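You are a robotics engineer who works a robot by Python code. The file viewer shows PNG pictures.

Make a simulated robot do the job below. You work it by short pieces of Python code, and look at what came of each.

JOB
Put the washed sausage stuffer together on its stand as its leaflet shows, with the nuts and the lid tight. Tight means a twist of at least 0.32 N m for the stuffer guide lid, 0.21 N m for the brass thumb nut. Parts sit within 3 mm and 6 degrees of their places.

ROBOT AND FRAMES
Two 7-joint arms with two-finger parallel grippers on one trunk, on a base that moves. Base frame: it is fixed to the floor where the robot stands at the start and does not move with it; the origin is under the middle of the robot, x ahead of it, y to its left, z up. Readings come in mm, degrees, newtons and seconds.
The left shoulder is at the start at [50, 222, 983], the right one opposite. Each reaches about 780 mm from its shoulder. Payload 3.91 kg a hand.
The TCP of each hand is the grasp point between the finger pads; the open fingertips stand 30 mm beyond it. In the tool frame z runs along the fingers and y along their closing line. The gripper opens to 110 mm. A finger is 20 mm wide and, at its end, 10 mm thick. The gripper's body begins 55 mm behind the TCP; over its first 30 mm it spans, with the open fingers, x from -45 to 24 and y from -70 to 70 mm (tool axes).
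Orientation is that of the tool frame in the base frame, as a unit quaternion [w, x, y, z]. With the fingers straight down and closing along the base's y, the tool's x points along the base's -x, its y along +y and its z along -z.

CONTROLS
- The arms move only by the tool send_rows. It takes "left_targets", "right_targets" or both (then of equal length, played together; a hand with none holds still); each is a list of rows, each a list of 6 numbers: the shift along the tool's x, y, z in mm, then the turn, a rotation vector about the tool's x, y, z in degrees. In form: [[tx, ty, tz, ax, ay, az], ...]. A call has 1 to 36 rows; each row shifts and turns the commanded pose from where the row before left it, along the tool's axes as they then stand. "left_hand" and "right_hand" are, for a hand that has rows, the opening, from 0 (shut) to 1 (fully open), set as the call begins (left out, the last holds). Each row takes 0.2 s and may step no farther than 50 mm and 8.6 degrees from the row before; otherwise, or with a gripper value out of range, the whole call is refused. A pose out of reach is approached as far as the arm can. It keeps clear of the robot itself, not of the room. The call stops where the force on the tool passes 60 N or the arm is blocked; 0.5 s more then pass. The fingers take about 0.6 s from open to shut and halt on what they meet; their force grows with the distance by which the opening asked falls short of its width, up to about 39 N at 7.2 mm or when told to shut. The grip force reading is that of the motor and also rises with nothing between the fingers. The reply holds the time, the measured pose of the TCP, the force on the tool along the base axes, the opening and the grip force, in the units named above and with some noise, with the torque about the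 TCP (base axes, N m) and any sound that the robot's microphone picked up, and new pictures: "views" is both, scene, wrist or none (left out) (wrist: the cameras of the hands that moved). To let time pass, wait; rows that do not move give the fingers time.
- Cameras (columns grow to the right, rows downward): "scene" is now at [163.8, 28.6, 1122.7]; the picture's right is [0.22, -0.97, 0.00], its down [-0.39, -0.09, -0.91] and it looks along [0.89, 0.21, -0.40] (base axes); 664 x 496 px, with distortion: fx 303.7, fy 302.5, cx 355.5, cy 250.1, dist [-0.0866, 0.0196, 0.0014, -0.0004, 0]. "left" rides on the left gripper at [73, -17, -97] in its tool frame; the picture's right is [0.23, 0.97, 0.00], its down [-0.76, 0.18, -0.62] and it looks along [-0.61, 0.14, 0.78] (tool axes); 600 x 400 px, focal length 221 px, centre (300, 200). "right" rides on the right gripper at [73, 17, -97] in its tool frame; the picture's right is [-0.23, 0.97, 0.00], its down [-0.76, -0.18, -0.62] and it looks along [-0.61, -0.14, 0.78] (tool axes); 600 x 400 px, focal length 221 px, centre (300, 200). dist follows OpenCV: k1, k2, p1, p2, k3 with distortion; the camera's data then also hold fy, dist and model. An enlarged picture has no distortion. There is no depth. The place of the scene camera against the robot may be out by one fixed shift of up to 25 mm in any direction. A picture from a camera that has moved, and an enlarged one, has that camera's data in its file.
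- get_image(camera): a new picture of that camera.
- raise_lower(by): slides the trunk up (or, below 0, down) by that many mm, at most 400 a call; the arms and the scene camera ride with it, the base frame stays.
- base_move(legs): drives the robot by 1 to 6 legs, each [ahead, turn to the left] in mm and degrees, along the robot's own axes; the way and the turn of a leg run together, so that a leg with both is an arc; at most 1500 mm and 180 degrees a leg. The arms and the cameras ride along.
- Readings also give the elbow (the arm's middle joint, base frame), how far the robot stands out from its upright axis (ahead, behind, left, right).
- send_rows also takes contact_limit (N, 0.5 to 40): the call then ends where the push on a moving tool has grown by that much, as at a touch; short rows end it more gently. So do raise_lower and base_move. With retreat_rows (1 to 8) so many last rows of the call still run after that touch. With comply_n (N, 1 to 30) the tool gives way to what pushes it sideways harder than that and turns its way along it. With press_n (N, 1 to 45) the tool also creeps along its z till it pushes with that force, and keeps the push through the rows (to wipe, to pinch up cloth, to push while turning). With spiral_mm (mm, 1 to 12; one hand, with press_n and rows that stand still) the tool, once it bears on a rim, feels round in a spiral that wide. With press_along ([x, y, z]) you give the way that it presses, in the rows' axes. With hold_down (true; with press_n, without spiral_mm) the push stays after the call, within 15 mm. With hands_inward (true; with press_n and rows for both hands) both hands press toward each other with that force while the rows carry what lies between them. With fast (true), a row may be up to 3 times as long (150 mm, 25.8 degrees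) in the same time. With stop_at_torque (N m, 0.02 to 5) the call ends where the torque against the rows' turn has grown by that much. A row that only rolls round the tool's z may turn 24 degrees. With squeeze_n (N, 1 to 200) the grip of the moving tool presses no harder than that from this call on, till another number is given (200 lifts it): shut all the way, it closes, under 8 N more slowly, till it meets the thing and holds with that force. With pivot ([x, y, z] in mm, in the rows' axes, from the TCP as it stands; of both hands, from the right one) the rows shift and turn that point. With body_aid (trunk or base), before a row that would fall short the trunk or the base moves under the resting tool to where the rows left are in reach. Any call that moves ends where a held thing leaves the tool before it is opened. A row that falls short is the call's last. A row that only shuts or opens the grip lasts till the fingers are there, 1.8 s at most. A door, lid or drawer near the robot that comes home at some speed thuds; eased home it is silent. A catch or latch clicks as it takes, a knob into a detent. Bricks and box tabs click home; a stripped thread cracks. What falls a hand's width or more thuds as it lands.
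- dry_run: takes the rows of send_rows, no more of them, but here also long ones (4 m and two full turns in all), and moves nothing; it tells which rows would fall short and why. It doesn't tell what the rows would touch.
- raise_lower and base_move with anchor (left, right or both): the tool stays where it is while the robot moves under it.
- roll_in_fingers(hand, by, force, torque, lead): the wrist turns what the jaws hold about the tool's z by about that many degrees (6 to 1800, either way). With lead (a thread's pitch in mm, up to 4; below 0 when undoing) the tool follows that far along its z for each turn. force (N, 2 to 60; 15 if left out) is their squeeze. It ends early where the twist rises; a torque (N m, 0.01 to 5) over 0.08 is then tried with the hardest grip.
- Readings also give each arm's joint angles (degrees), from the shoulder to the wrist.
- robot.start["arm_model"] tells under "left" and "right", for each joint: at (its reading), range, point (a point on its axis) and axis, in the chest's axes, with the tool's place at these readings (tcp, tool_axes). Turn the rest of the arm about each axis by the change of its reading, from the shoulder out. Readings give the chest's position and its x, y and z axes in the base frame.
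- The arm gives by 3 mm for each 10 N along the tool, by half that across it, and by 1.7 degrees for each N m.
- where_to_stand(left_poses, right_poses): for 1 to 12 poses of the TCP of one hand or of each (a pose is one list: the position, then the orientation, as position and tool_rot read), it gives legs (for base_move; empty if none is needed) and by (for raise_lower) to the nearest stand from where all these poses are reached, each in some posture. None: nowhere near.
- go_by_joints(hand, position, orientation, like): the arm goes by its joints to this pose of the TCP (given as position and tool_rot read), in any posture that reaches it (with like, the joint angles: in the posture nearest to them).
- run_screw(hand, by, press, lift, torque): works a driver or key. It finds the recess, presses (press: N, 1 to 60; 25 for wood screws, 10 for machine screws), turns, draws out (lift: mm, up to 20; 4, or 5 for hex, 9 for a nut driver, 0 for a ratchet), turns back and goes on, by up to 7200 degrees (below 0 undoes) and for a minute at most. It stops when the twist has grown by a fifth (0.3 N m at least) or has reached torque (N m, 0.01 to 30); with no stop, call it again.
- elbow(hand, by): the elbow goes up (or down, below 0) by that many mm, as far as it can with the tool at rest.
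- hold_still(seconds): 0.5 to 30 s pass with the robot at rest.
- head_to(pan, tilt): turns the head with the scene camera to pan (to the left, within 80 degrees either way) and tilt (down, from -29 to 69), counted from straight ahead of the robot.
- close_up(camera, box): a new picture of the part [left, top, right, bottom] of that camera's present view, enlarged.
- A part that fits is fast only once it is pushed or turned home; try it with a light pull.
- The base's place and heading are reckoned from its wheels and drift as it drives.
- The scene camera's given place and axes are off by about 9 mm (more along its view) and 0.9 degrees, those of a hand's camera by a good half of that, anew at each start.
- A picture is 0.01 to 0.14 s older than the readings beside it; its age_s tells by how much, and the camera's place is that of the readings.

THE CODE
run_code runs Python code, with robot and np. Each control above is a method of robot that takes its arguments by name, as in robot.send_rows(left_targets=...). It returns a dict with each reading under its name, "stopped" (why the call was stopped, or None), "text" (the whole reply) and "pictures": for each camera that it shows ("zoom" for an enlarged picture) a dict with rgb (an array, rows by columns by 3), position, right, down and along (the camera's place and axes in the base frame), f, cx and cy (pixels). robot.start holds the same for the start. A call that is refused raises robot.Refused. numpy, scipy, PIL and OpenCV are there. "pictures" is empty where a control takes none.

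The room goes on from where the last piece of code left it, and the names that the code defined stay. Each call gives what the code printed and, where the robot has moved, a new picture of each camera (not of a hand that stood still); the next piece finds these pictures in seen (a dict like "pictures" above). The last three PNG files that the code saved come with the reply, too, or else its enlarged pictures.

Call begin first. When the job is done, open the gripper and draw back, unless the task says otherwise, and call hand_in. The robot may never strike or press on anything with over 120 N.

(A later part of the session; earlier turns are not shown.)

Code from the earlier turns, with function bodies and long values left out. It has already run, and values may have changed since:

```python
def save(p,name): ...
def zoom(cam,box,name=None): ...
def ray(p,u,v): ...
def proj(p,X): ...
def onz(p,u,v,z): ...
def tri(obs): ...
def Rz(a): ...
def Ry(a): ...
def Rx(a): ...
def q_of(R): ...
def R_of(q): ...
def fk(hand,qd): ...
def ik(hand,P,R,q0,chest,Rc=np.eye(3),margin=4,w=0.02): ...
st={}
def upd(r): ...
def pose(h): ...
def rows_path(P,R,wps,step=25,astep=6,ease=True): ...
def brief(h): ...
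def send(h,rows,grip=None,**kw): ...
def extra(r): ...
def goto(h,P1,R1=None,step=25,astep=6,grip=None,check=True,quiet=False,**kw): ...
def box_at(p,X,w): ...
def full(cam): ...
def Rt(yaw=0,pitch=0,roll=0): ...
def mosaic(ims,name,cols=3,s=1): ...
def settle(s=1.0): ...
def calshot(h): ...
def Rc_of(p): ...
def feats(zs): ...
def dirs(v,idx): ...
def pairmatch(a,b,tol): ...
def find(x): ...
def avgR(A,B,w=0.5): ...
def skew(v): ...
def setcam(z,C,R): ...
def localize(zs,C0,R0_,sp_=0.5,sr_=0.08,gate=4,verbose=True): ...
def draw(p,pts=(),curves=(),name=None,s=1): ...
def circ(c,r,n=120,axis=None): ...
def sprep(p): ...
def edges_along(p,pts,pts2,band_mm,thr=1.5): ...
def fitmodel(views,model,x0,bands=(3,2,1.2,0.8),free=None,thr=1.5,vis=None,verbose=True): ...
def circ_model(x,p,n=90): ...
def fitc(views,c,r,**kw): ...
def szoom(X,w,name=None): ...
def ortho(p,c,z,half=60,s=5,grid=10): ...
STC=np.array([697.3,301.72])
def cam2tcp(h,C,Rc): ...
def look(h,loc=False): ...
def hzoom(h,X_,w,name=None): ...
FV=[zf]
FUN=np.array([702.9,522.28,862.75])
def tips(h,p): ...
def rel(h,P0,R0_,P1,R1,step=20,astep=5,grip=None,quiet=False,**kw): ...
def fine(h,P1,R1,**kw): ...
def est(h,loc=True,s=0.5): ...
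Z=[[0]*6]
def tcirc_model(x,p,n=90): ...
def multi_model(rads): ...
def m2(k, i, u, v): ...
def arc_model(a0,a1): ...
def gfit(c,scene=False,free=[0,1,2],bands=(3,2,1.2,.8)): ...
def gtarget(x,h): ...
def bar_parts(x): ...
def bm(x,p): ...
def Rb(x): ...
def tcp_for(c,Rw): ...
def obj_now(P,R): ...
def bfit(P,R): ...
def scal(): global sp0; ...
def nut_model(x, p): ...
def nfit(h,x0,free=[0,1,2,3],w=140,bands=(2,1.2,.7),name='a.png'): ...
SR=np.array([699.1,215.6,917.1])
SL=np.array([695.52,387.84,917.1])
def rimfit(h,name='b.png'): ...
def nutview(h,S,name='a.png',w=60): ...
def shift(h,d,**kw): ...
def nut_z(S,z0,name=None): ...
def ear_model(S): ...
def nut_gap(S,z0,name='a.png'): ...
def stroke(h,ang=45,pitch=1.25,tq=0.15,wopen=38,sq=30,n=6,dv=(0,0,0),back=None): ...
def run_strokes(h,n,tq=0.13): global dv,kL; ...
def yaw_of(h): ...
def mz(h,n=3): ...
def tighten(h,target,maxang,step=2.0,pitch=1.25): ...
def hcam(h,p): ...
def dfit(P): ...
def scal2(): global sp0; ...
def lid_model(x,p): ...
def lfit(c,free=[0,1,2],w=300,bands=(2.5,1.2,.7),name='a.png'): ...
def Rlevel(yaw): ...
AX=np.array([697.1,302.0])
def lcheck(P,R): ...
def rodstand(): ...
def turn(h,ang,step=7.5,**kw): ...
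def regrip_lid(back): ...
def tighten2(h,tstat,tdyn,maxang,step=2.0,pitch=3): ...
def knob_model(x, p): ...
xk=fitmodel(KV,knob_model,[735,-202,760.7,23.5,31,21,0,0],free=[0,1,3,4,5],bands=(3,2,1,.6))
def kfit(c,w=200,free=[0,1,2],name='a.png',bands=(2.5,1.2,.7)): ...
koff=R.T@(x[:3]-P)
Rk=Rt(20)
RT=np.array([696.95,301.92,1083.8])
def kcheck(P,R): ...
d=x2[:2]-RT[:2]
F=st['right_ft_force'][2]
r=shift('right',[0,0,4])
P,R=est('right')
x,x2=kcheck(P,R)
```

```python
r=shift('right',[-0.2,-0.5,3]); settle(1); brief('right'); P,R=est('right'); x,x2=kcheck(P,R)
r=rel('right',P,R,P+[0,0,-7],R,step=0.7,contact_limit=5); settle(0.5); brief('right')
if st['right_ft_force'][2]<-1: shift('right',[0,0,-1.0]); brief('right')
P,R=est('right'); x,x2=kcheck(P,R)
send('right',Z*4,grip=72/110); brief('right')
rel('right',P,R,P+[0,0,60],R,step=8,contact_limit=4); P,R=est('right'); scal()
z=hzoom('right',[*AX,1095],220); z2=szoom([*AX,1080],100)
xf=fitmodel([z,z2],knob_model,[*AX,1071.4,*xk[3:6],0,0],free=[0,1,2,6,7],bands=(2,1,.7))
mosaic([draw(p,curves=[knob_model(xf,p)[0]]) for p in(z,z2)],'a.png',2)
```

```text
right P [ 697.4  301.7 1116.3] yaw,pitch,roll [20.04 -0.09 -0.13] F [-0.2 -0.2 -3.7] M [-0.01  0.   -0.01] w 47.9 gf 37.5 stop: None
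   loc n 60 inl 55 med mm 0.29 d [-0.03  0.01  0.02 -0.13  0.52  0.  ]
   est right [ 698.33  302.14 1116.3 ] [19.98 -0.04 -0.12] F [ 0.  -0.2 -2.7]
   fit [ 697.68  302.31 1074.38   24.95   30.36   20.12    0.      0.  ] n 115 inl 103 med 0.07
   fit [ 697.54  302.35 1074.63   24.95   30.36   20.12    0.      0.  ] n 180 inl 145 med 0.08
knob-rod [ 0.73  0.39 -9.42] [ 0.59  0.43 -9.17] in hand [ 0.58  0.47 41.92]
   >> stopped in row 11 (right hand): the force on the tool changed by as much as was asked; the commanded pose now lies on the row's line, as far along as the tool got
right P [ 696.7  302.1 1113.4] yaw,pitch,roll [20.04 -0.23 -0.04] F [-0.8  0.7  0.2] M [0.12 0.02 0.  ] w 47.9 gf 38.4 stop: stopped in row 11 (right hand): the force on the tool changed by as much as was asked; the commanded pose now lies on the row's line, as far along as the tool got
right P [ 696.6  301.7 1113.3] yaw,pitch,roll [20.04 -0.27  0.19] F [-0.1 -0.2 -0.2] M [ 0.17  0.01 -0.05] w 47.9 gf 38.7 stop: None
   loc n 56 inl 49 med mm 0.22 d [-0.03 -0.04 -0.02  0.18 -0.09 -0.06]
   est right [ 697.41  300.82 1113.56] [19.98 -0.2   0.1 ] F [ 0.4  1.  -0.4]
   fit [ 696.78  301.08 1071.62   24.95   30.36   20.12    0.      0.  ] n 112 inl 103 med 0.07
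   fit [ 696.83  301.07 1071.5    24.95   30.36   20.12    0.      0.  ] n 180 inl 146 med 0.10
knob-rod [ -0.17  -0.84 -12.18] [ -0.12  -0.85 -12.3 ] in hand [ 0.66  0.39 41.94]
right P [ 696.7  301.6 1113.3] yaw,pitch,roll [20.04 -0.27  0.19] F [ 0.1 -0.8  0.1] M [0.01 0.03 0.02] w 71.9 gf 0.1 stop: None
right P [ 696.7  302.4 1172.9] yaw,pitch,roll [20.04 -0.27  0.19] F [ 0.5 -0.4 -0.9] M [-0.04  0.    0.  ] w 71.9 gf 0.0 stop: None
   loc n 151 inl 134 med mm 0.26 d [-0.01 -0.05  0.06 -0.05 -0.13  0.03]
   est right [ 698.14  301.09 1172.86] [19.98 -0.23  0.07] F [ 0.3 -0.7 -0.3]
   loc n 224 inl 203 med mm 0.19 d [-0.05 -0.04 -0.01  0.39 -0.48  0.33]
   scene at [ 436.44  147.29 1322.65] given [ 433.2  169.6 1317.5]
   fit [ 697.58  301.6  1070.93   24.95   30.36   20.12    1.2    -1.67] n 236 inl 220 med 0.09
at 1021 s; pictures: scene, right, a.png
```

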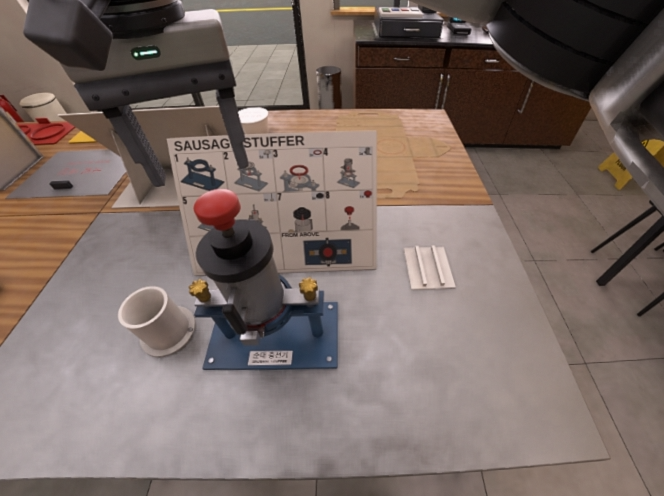

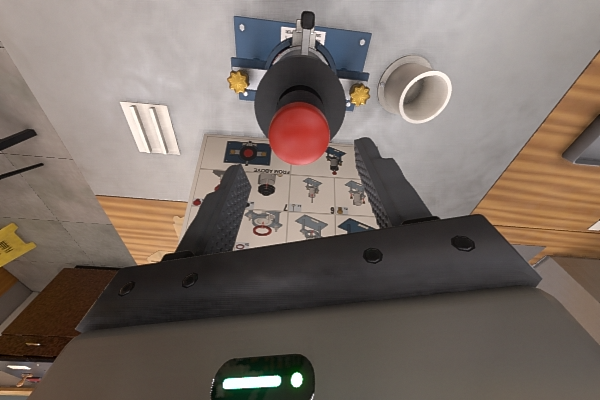

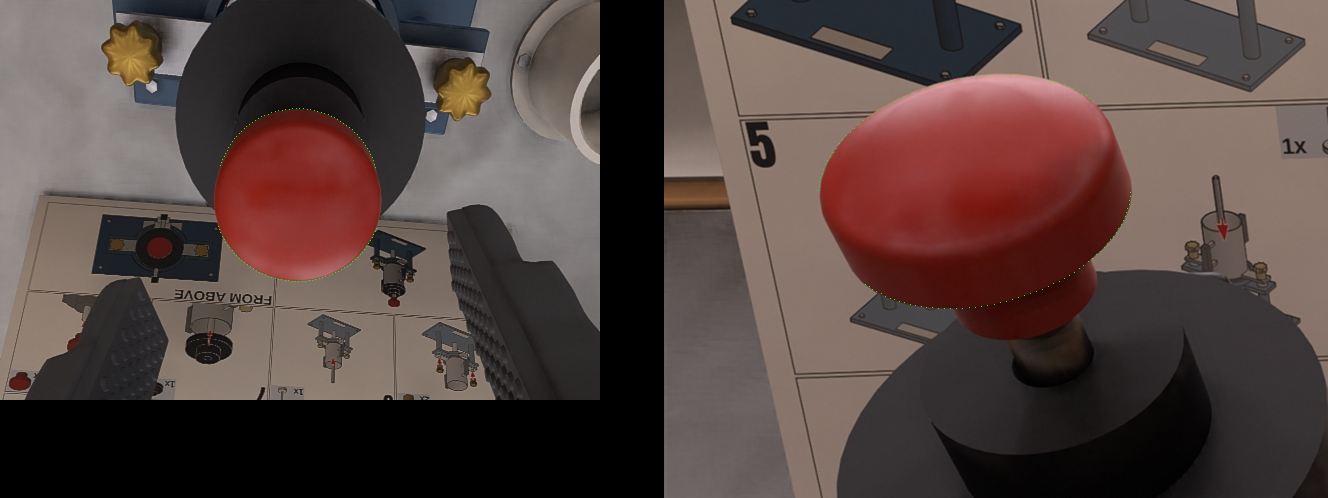

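```python
out=[]
for S,ph in((SR,-9.4),(SL,0.2)):
    z=hzoom('right',[*S[:2],925],100); z2=szoom([*S[:2],925],60)
    xx=fitmodel([z2],nut_model,[*S[:2],903.6,ph,29.65,0,0],free=[2,3],bands=(1.2,.8,.5))
    out+=[ortho(z,S,933,25,8,0),draw(z2,curves=[nut_model(xx,z2)[0]])]
mosaic(out,'b.png',2,0.8)
goto('right',[660,120,1190],Rt(0),grip=1); goto('right',[600,-80,1190],Rt(0))
goto('left',[580,580,1200],Rt(0),grip=1)
r=upd(robot.raise_lower(by=-130)); scal2()
szoom([698,302,960],330,'a.png')
z=szoom([660,302,890],120)
xg=fitmodel([z],arc_model(165,200),[*STC,893.8,46.9],free=[0],bands=(2,1))
print('tab',(onz(z,*proj(z,[624.3,300.2,905.7]),905.7)))
tabc=[np.r_[STC,905.7]+Rz(1.2)@np.array([a,b,0]) for a in(-73.3,-60.7) for b in(-12,12)]
draw(z,pts=tabc,curves=[circ([*STC,893.8],46.9)],name='c.png',s=1.3)
brief('left');brief('right')
```

```text
fit [699.1  215.6  903.96  -8.74  29.65   0.     0.  ] n 94 inl 81 med 0.14
   fit [695.52 387.84 904.18   0.66  29.65   0.     0.  ] n 81 inl 73 med 0.13
   >> right joints allow a turn about the tool's z of: [310.0, -80.0]
right P [ 659.3  119.5 1193.3] yaw,pitch,roll [-0.11 -0.11 -0.11] F [ 0.8 -0.2  0.4] M [-0.01  0.02  0.01] w 109.9 gf 0.0 stop: None
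   >> right joints allow a turn about the tool's z of: [290.0, -60.0]
right P [ 600.3  -79.3 1189.9] yaw,pitch,roll [ 0.   -0.11 -0.11] F [-0.3  0.2 -0.5] M [0.02 0.03 0.03] w 109.9 gf 0.1 stop: None
   >> left joints allow a turn about the tool's z of: [200.0, -170.0]
left P [ 581.7  579.7 1197.8] yaw,pitch,roll [ 0.    0.   -0.11] F [-0.2 -0.2 -0.3] M [-0.01 -0.03 -0.01] w 109.8 gf 0.1 stop: None
   loc n 217 inl 190 med mm 0.19 d [ 0.05  0.05  0.01 -0.44  0.09 -0.68]
   scene at [ 436.16  147.79 1192.22] given [ 433.2  169.7 1187.7]
   fit [697.83 301.72 893.8   46.9 ] n 40 inl 40 med 0.12
tab [624.3 300.2 905.7]
left P [ 581.7  578.5 1069.7] yaw,pitch,roll [0. 0. 0.] F [ 0.9 -0.7  0.3] M [-0.02  0.01  0.04] w 109.8 gf 0.1 stop: None
right P [ 600.3  -81.7 1059.7] yaw,pitch,roll [ 0.   -0.11 -0.11] F [ 0.1 -1.  -0.6] M [-0.02  0.01 -0.01] w 109.9 gf 0.0 stop: None
at 1030 s; pictures: scene, right, left, b.png, a.png, c.png
```

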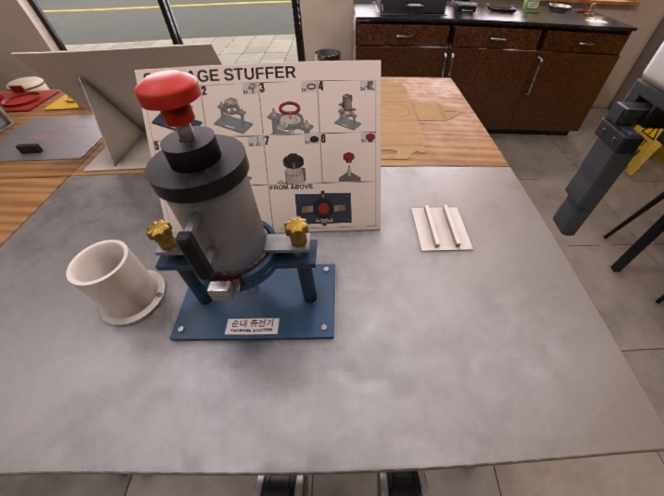

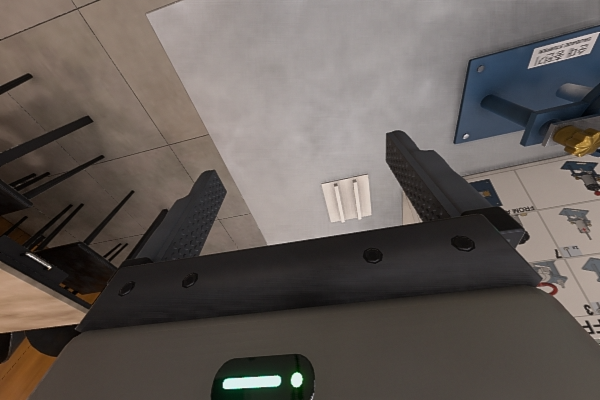

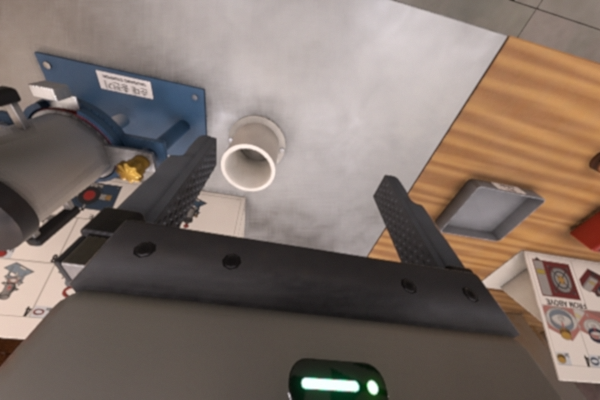

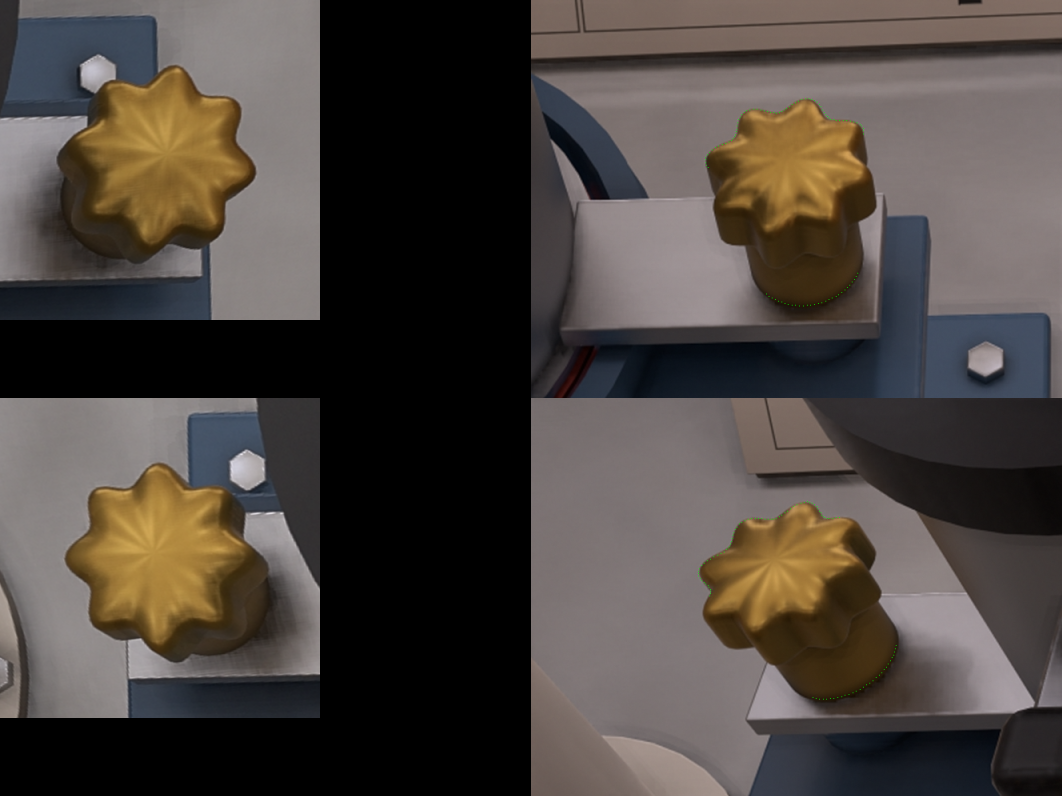

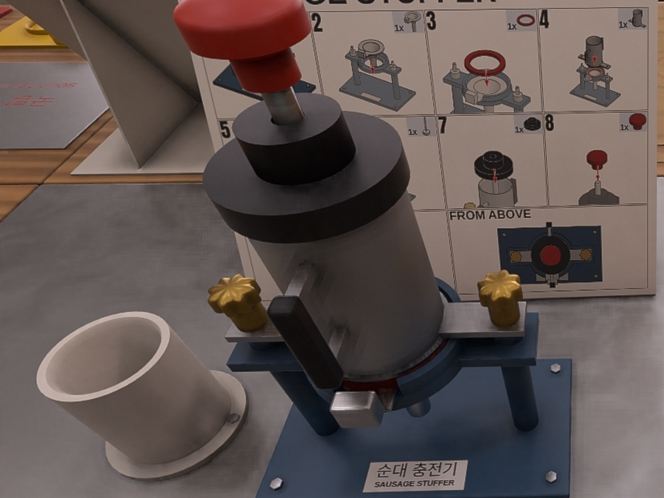

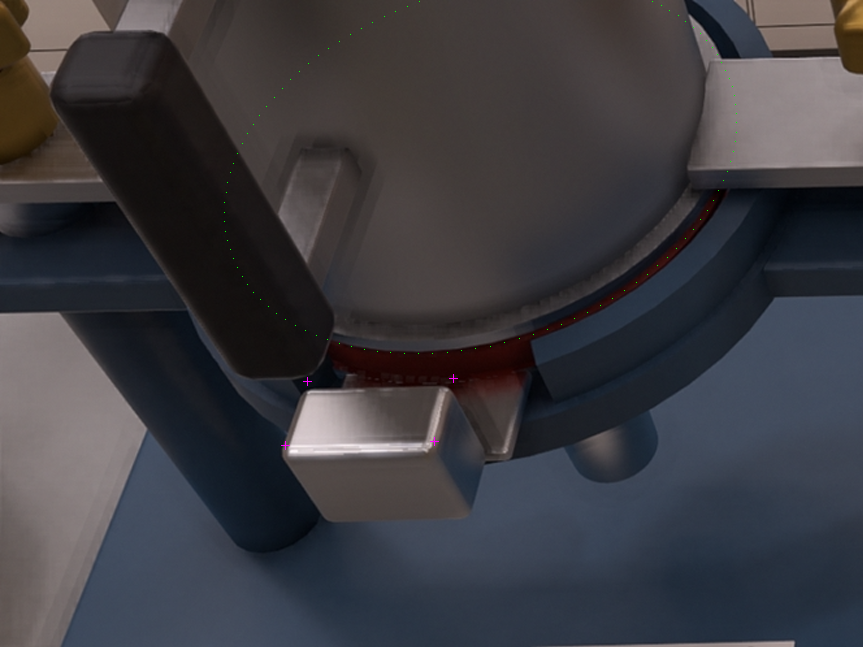

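```python
TV=[szoom([635,300,895],60)]
for P_,R_ in(([540,440,1020],Rt(-30)),([545,390,980],Rt(-50))):
    goto('left',P_,R_,step=15,contact_limit=8); est('left'); TV.append(hzoom('left',[635,300,895],100))
goto('left',[560,580,1060],Rt(0))
def tab_model(x,p):
    Rr=Rz(x[3]); c=np.array(x[:3]); segs=[((-61,-10,17.75),(-61,10,17.75)),((-73,-10,-3),(-73,10,-3)),((-61,15.8,0),(-46,15.8,0)),((-61,-15.8,0),(-46,-15.8,0)),((-71,12,17.75),(-63,12,17.75)),((-71,-12,17.75),(-63,-12,17.75))]
    t=np.linspace(0,1,14)[:,None]; A=np.vstack([np.array(a)+(np.array(b)-a)*t for a,b in segs]); B=np.vstack([np.array(a)+(np.array(b)-a)*(t+.01) for a,b in segs])
    return c+A@Rr.T,c+B@Rr.T
x0=fitmodel(FV,tab_model,[*FUN,1.2],free=[0,1],bands=(1.2,.8))
x1=fitmodel(TV,tab_model,[696.3,301.9,887.8,1.2],free=[0,1],bands=(1.5,1,.7))
print('funnel centre - stand centre',x1[:2]-(x0[:2]-FUN[:2])-STC)
mosaic([draw(p,curves=[tab_model(x1,p)[0]]) for p in TV]+[draw(FV[0],curves=[tab_model(x0,FV[0])[0]])],'a.png',2)
```

```text
>> left joints allow a turn about the tool's z of: [200.0, -170.0]
left P [ 539.   441.8 1020.5] yaw,pitch,roll [-30.02   0.31   0.27] F [ 0.7 -1.3  0.3] M [0.01 0.05 0.  ] w 109.8 gf 0.0 stop: None
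   loc n 49 inl 40 med mm 0.28 d [-0.   -0.02  0.05 -0.26 -0.07  0.11]
   est left [ 540.09  441.38 1020.03] [-29.98   0.31   0.14] F [-0.5 -0.4  0.5]
DRY: left hand would fall short: row 6 (row 6: joint 4 at its end (1 is at the shoulder); short by 12.0 mm and 3.0 degrees; the last pose is in reach with the trunk moved by -50.0 mm; with body_aid the robot looks for a place from which the rows are in reach)
Traceback (most recent call last):
  File "code100", line 4, in <module>
    goto('left',P_,R_,step=15,contact_limit=8); est('left'); TV.append(hzoom('left',[635,300,895],100))
    ~~~~^^^^^^^^^^^^^^^^^^^^^^^^^^^^^^^^^^^^^^
  File "code12", line 10, in goto
    print('DRY:',d['text']); raise RuntimeError('dry run')
                             ^^^^^^^^^^^^^^^^^^^^^^^^^^^^^
RuntimeError: dry run
at 1037 s; pictures: scene, left, 1680_zoom.png, 1681_zoom.png, 1682_zoom.png
```

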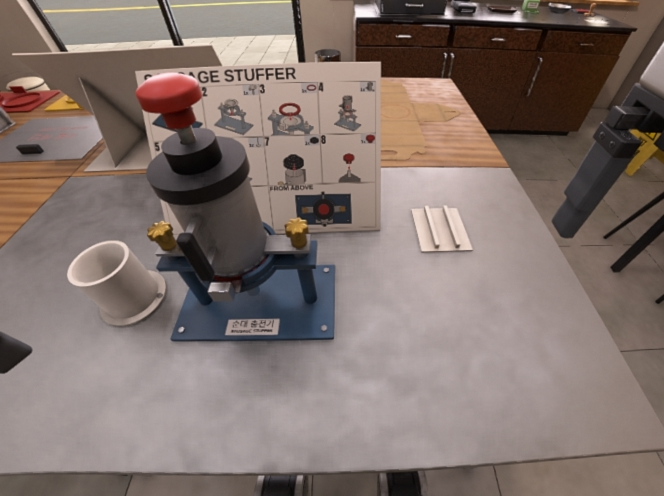

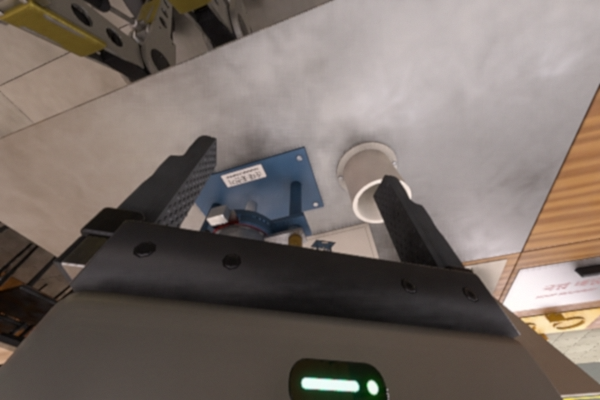

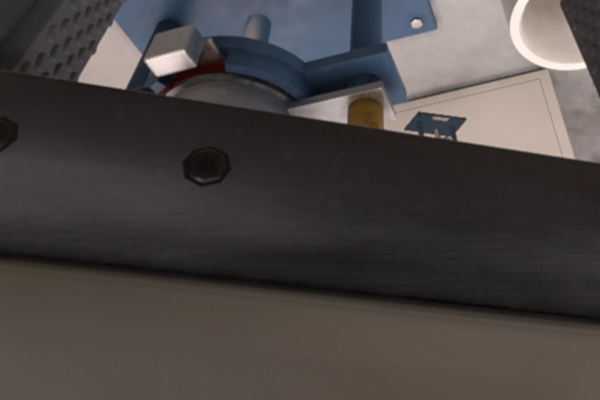

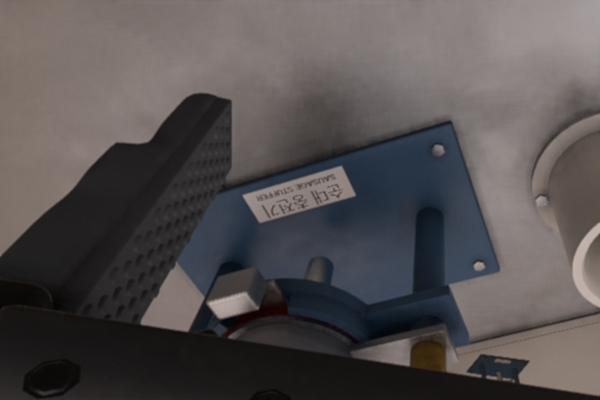

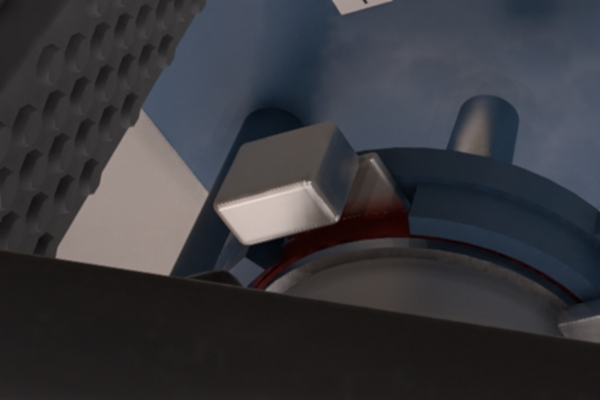

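```python
goto('left',[590,470,1020],Rt(-70),step=15,contact_limit=8); est('left'); TV.append(hzoom('left',[635,300,895],100))
goto('left',[570,590,1080],Rt(0))
def tab_model(x,p):
    Rr=Rz(x[3]); c=np.array(x[:3]); segs=[((-61,-10,17.75),(-61,10,17.75)),((-73,-10,-3),(-73,10,-3)),((-61,15.8,0),(-46,15.8,0)),((-61,-15.8,0),(-46,-15.8,0)),((-71,12,17.75),(-63,12,17.75)),((-71,-12,17.75),(-63,-12,17.75))]
    t=np.linspace(0,1,14)[:,None]; A=np.vstack([np.array(a)+(np.array(b)-a)*t for a,b in segs]); B=np.vstack([np.array(a)+(np.array(b)-a)*(t+.01) for a,b in segs])
    return c+A@Rr.T,c+B@Rr.T
x0=fitmodel(FV,tab_model,[*FUN,1.2],free=[0,1],bands=(1.2,.8))
x1=fitmodel(TV,tab_model,[696.3,301.9,887.8,1.2],free=[0,1,2],bands=(1.5,1,.7))
print('funnel centre - stand centre',x1[:2]-(x0[:2]-FUN[:2])-STC)
mosaic([draw(p,curves=[tab_model(x1,p)[0]]) for p in TV]+[draw(FV[0],curves=[tab_model(x0,FV[0])[0]])],'a.png',2)
```

```text
>> left joints allow a turn about the tool's z of: [150.0, -220.0]
left P [ 591.1  469.2 1018.9] yaw,pitch,roll [-70.21  -0.13  -0.19] F [0.6 0.5 0. ] M [0.   0.01 0.03] w 109.8 gf 0.1 stop: None
   loc n 56 inl 52 med mm 0.22 d [ 0.07 -0.06  0.03 -0.96  0.5   0.45]
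   est left [ 590.51  468.96 1019.25] [-70.04  -0.09  -0.26] F [0.5 0.3 0.7]
   >> left joints allow a turn about the tool's z of: [190.0, -170.0]
left P [ 568.6  590.5 1079.4] yaw,pitch,roll [-0.11 -0.34  0.  ] F [ 0.6 -0.4 -0.2] M [-0.01  0.   -0.02] w 109.8 gf 0.0 stop: None
   fit [702.82 522.42 862.75   1.2 ] n 274 inl 130 med 0.34
   fit [695.42 301.16 887.8    1.2 ] n 164 inl 141 med 0.13
funnel centre - stand centre [-1.8 -0.7]
at 1044 s; pictures: scene, left, a.png
```

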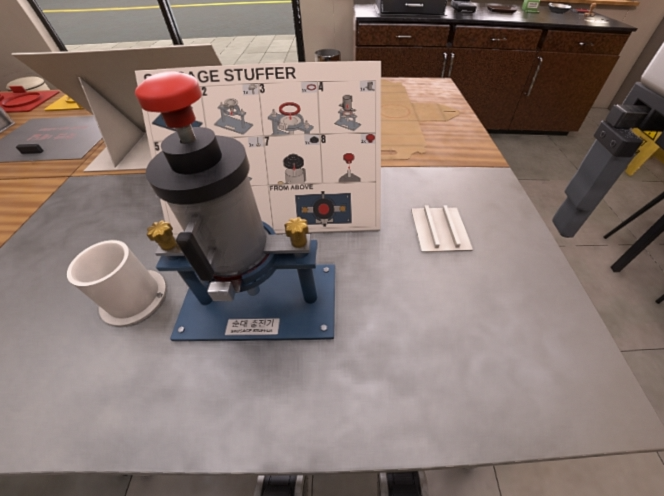

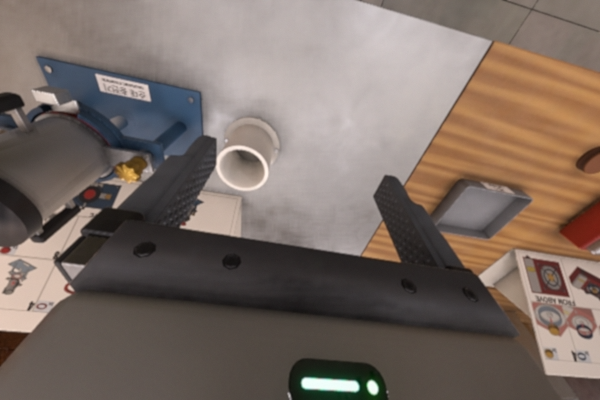

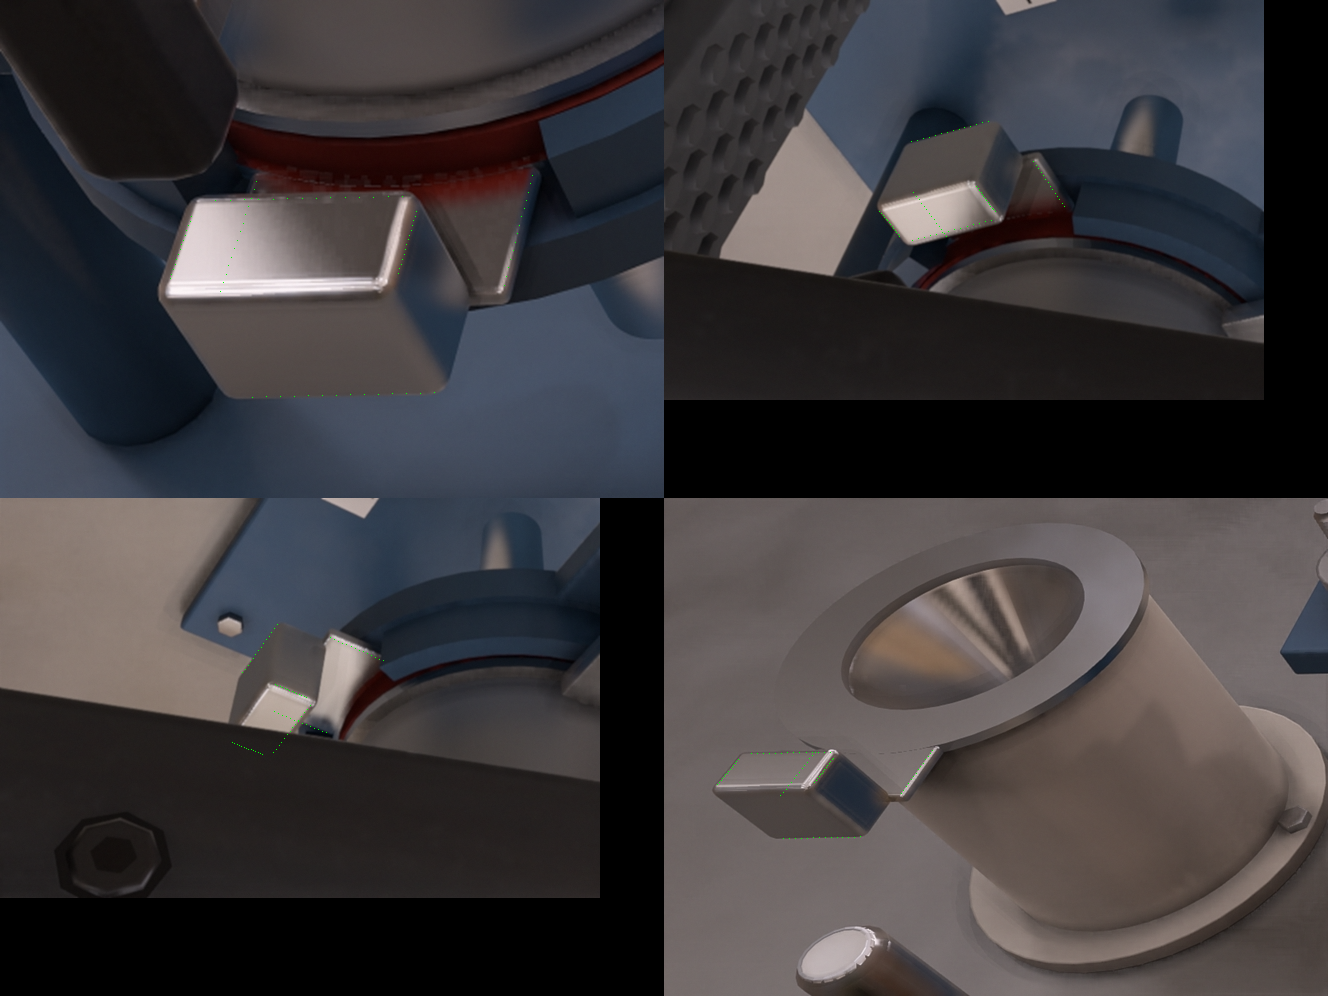

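```python
scal(); SPV=[szoom([696,301,800],60),TV[1],TV[2]]
for P_,R_ in(([600,60,960],Rt(35,0,12)),([560,160,960],Rt(20,-10,10))):
    try: goto('right',P_,R_,step=18,contact_limit=8)
    except RuntimeError: continue
    est('right'); SPV.append(hzoom('right',[696,301,800],80))
goto('right',[580,-60,1060],Rt(0))
def sp_model(x,p):
    c=np.array(x[:3]); v=p['position']-c
    if 'a1' not in p: p['a1']=np.arctan2(v[1],v[0])
    a=p['a1']+np.radians(np.linspace(-85,85,50)); f=lambda a:c+np.stack([x[3]*np.cos(a),x[3]*np.sin(a),0*a],1)
    return f(a),f(a+.01)
mosaic([draw(p,curves=[circ([695.5,301.3,zz],10,40) for zz in (790,)]) for p in SPV],'a.png',2)
```

```text
loc n 205 inl 165 med mm 0.21 d [-0.16 -0.07 -0.04  1.09 -0.73  2.48]
   scene at [ 437.24  147.06 1194.7 ] given [ 433.2  169.6 1188.9]
   >> right joints allow a turn about the tool's z of: [330.0, -40.0]
right P [597.7  60.8 958.8] yaw,pitch,roll [35.04  0.31 12.38] F [0.2 0.6 0.1] M [-0.01  0.01  0.  ] w 109.9 gf 0.0 stop: None
   loc n 9 inl 9 med mm 0.11 d [ 0.01 -0.03 -0.01  0.01 -0.14 -0.09]
   est right [599.17  60.76 958.55] [35.04  0.34 12.  ] F [-0.1  0.6  0.1]
   >> right joints allow a turn about the tool's z of: [260.0, -80.0]
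right P [560.7 158.  961.3] yaw,pitch,roll [ 20.24 -10.03  10.27] F [-0.4  0.5 -0.3] M [ 0.   -0.01  0.  ] w 109.9 gf 0.1 stop: None
   loc n 41 inl 34 med mm 0.20 d [ 0.1  -0.02 -0.04 -0.51 -0.14 -0.41]
   est right [561.64 157.43 961.4 ] [20.31 -9.89 10.23] F [-0.1 -0.5  0. ]
   >> right joints allow a turn about the tool's z of: [300.0, -70.0]
right P [ 578.9  -57.3 1061.4] yaw,pitch,roll [-0.11  0.    0.23] F [ 0.3  0.8 -0.7] M [-0.01 -0.02  0.  ] w 109.9 gf 0.1 stop: None
at 1059 s; pictures: scene, right, a.png
```

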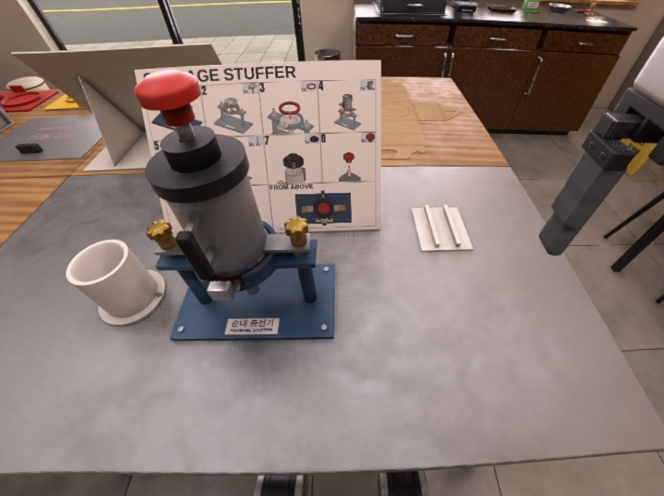

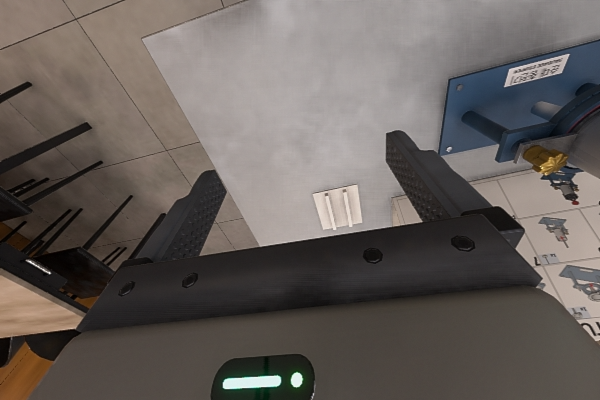

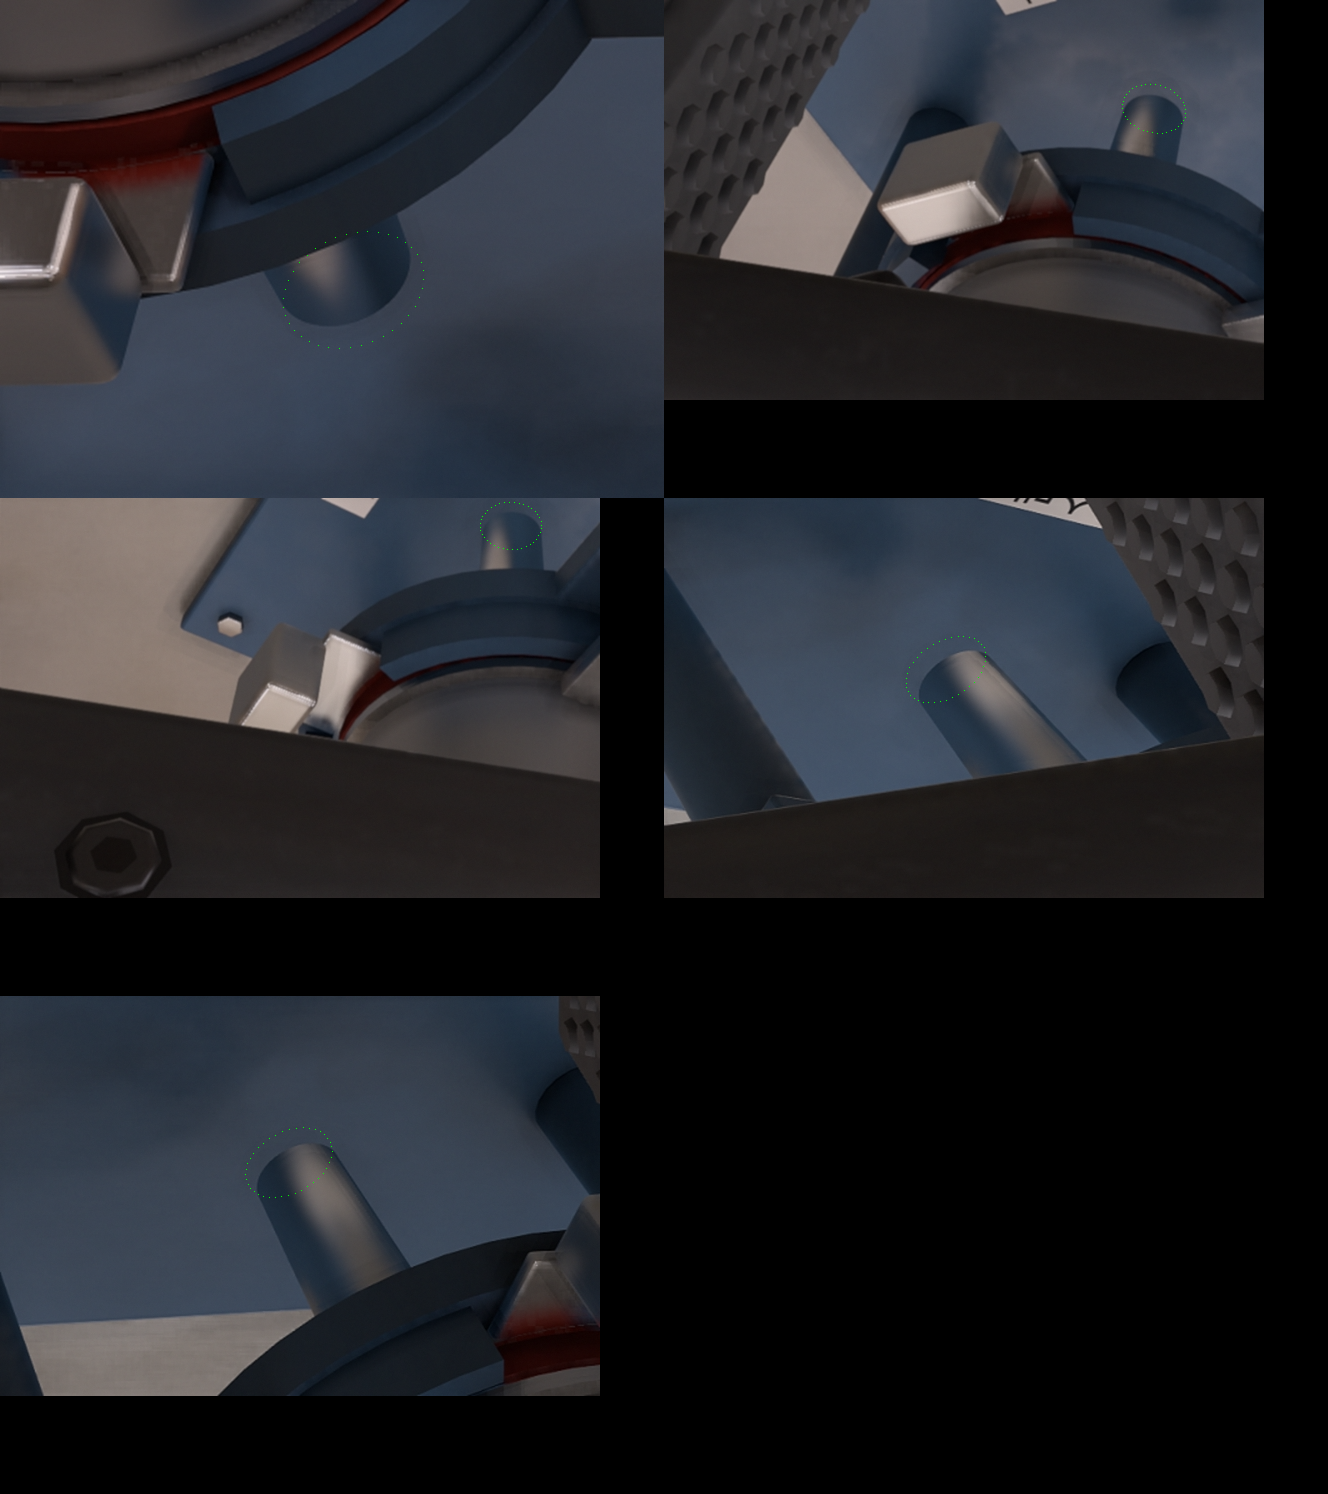

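```python
xs=fitmodel(SPV,sp_model,[695.5,301.4,794.5,9.3],bands=(2,1.2,.7),thr=1.0); print('spout - stand centre',xs[:2]-STC)
mosaic([draw(p,curves=[sp_model(xs,p)[0]]) for p in SPV],'b.png',3,0.7)
settle(2); brief('left'); brief('right'); scal(); szoom([698,302,950],380,'a.png')
```

```text
fit [695.62 301.68 794.63   9.44] n 241 inl 236 med 0.03
spout - stand centre [-1.68 -0.04]
left P [ 568.7  590.1 1079.2] yaw,pitch,roll [-0.34 -0.34  0.  ] F [-0.2 -0.7 -0.9] M [0.   0.01 0.07] w 109.8 gf 0.1 stop: None
right P [ 578.8  -57.6 1061.4] yaw,pitch,roll [-0.11  0.    0.11] F [ 0.   0.5 -0.7] M [ 0.02 -0.03 -0.03] w 109.9 gf 0.0 stop: None
   loc n 206 inl 179 med mm 0.19 d [ 0.09  0.03  0.03 -0.6   0.35 -2.23]
   scene at [ 436.64  147.41 1192.47] given [ 433.2  169.6 1187.4]
at 1061 s; pictures: scene, b.png, a.png
```

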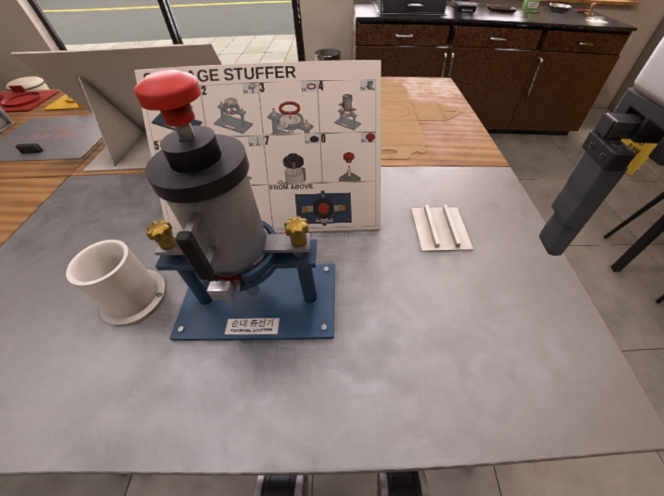

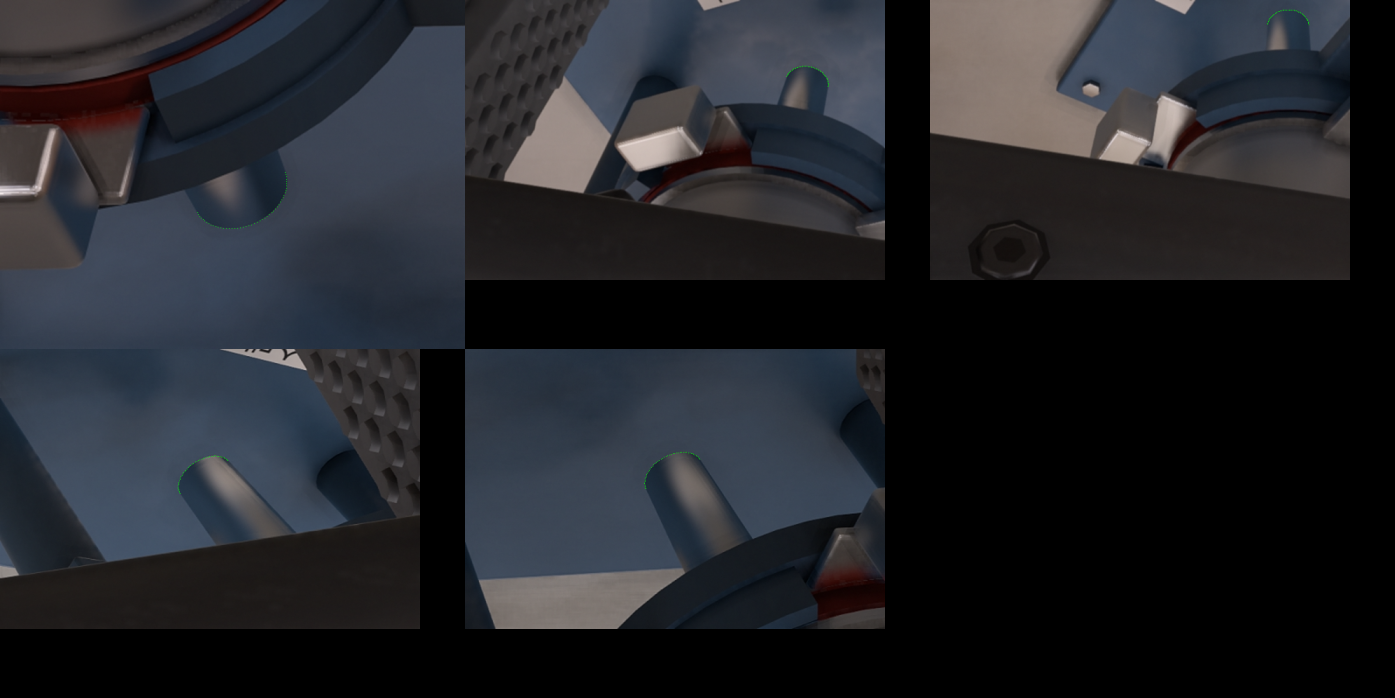

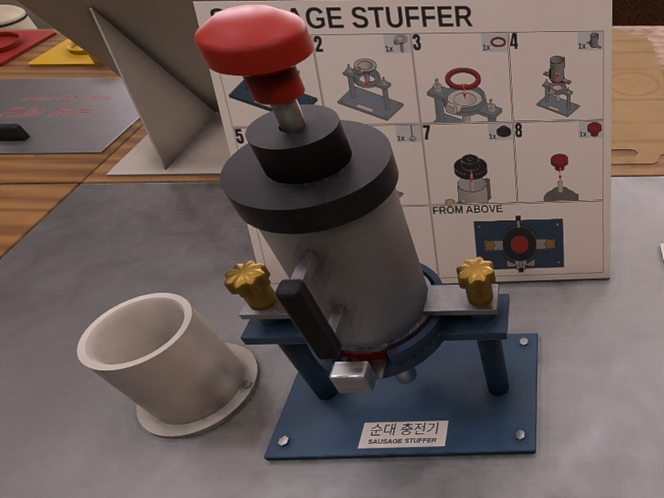

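Request:
hand_in()

```text
Handed in.
```

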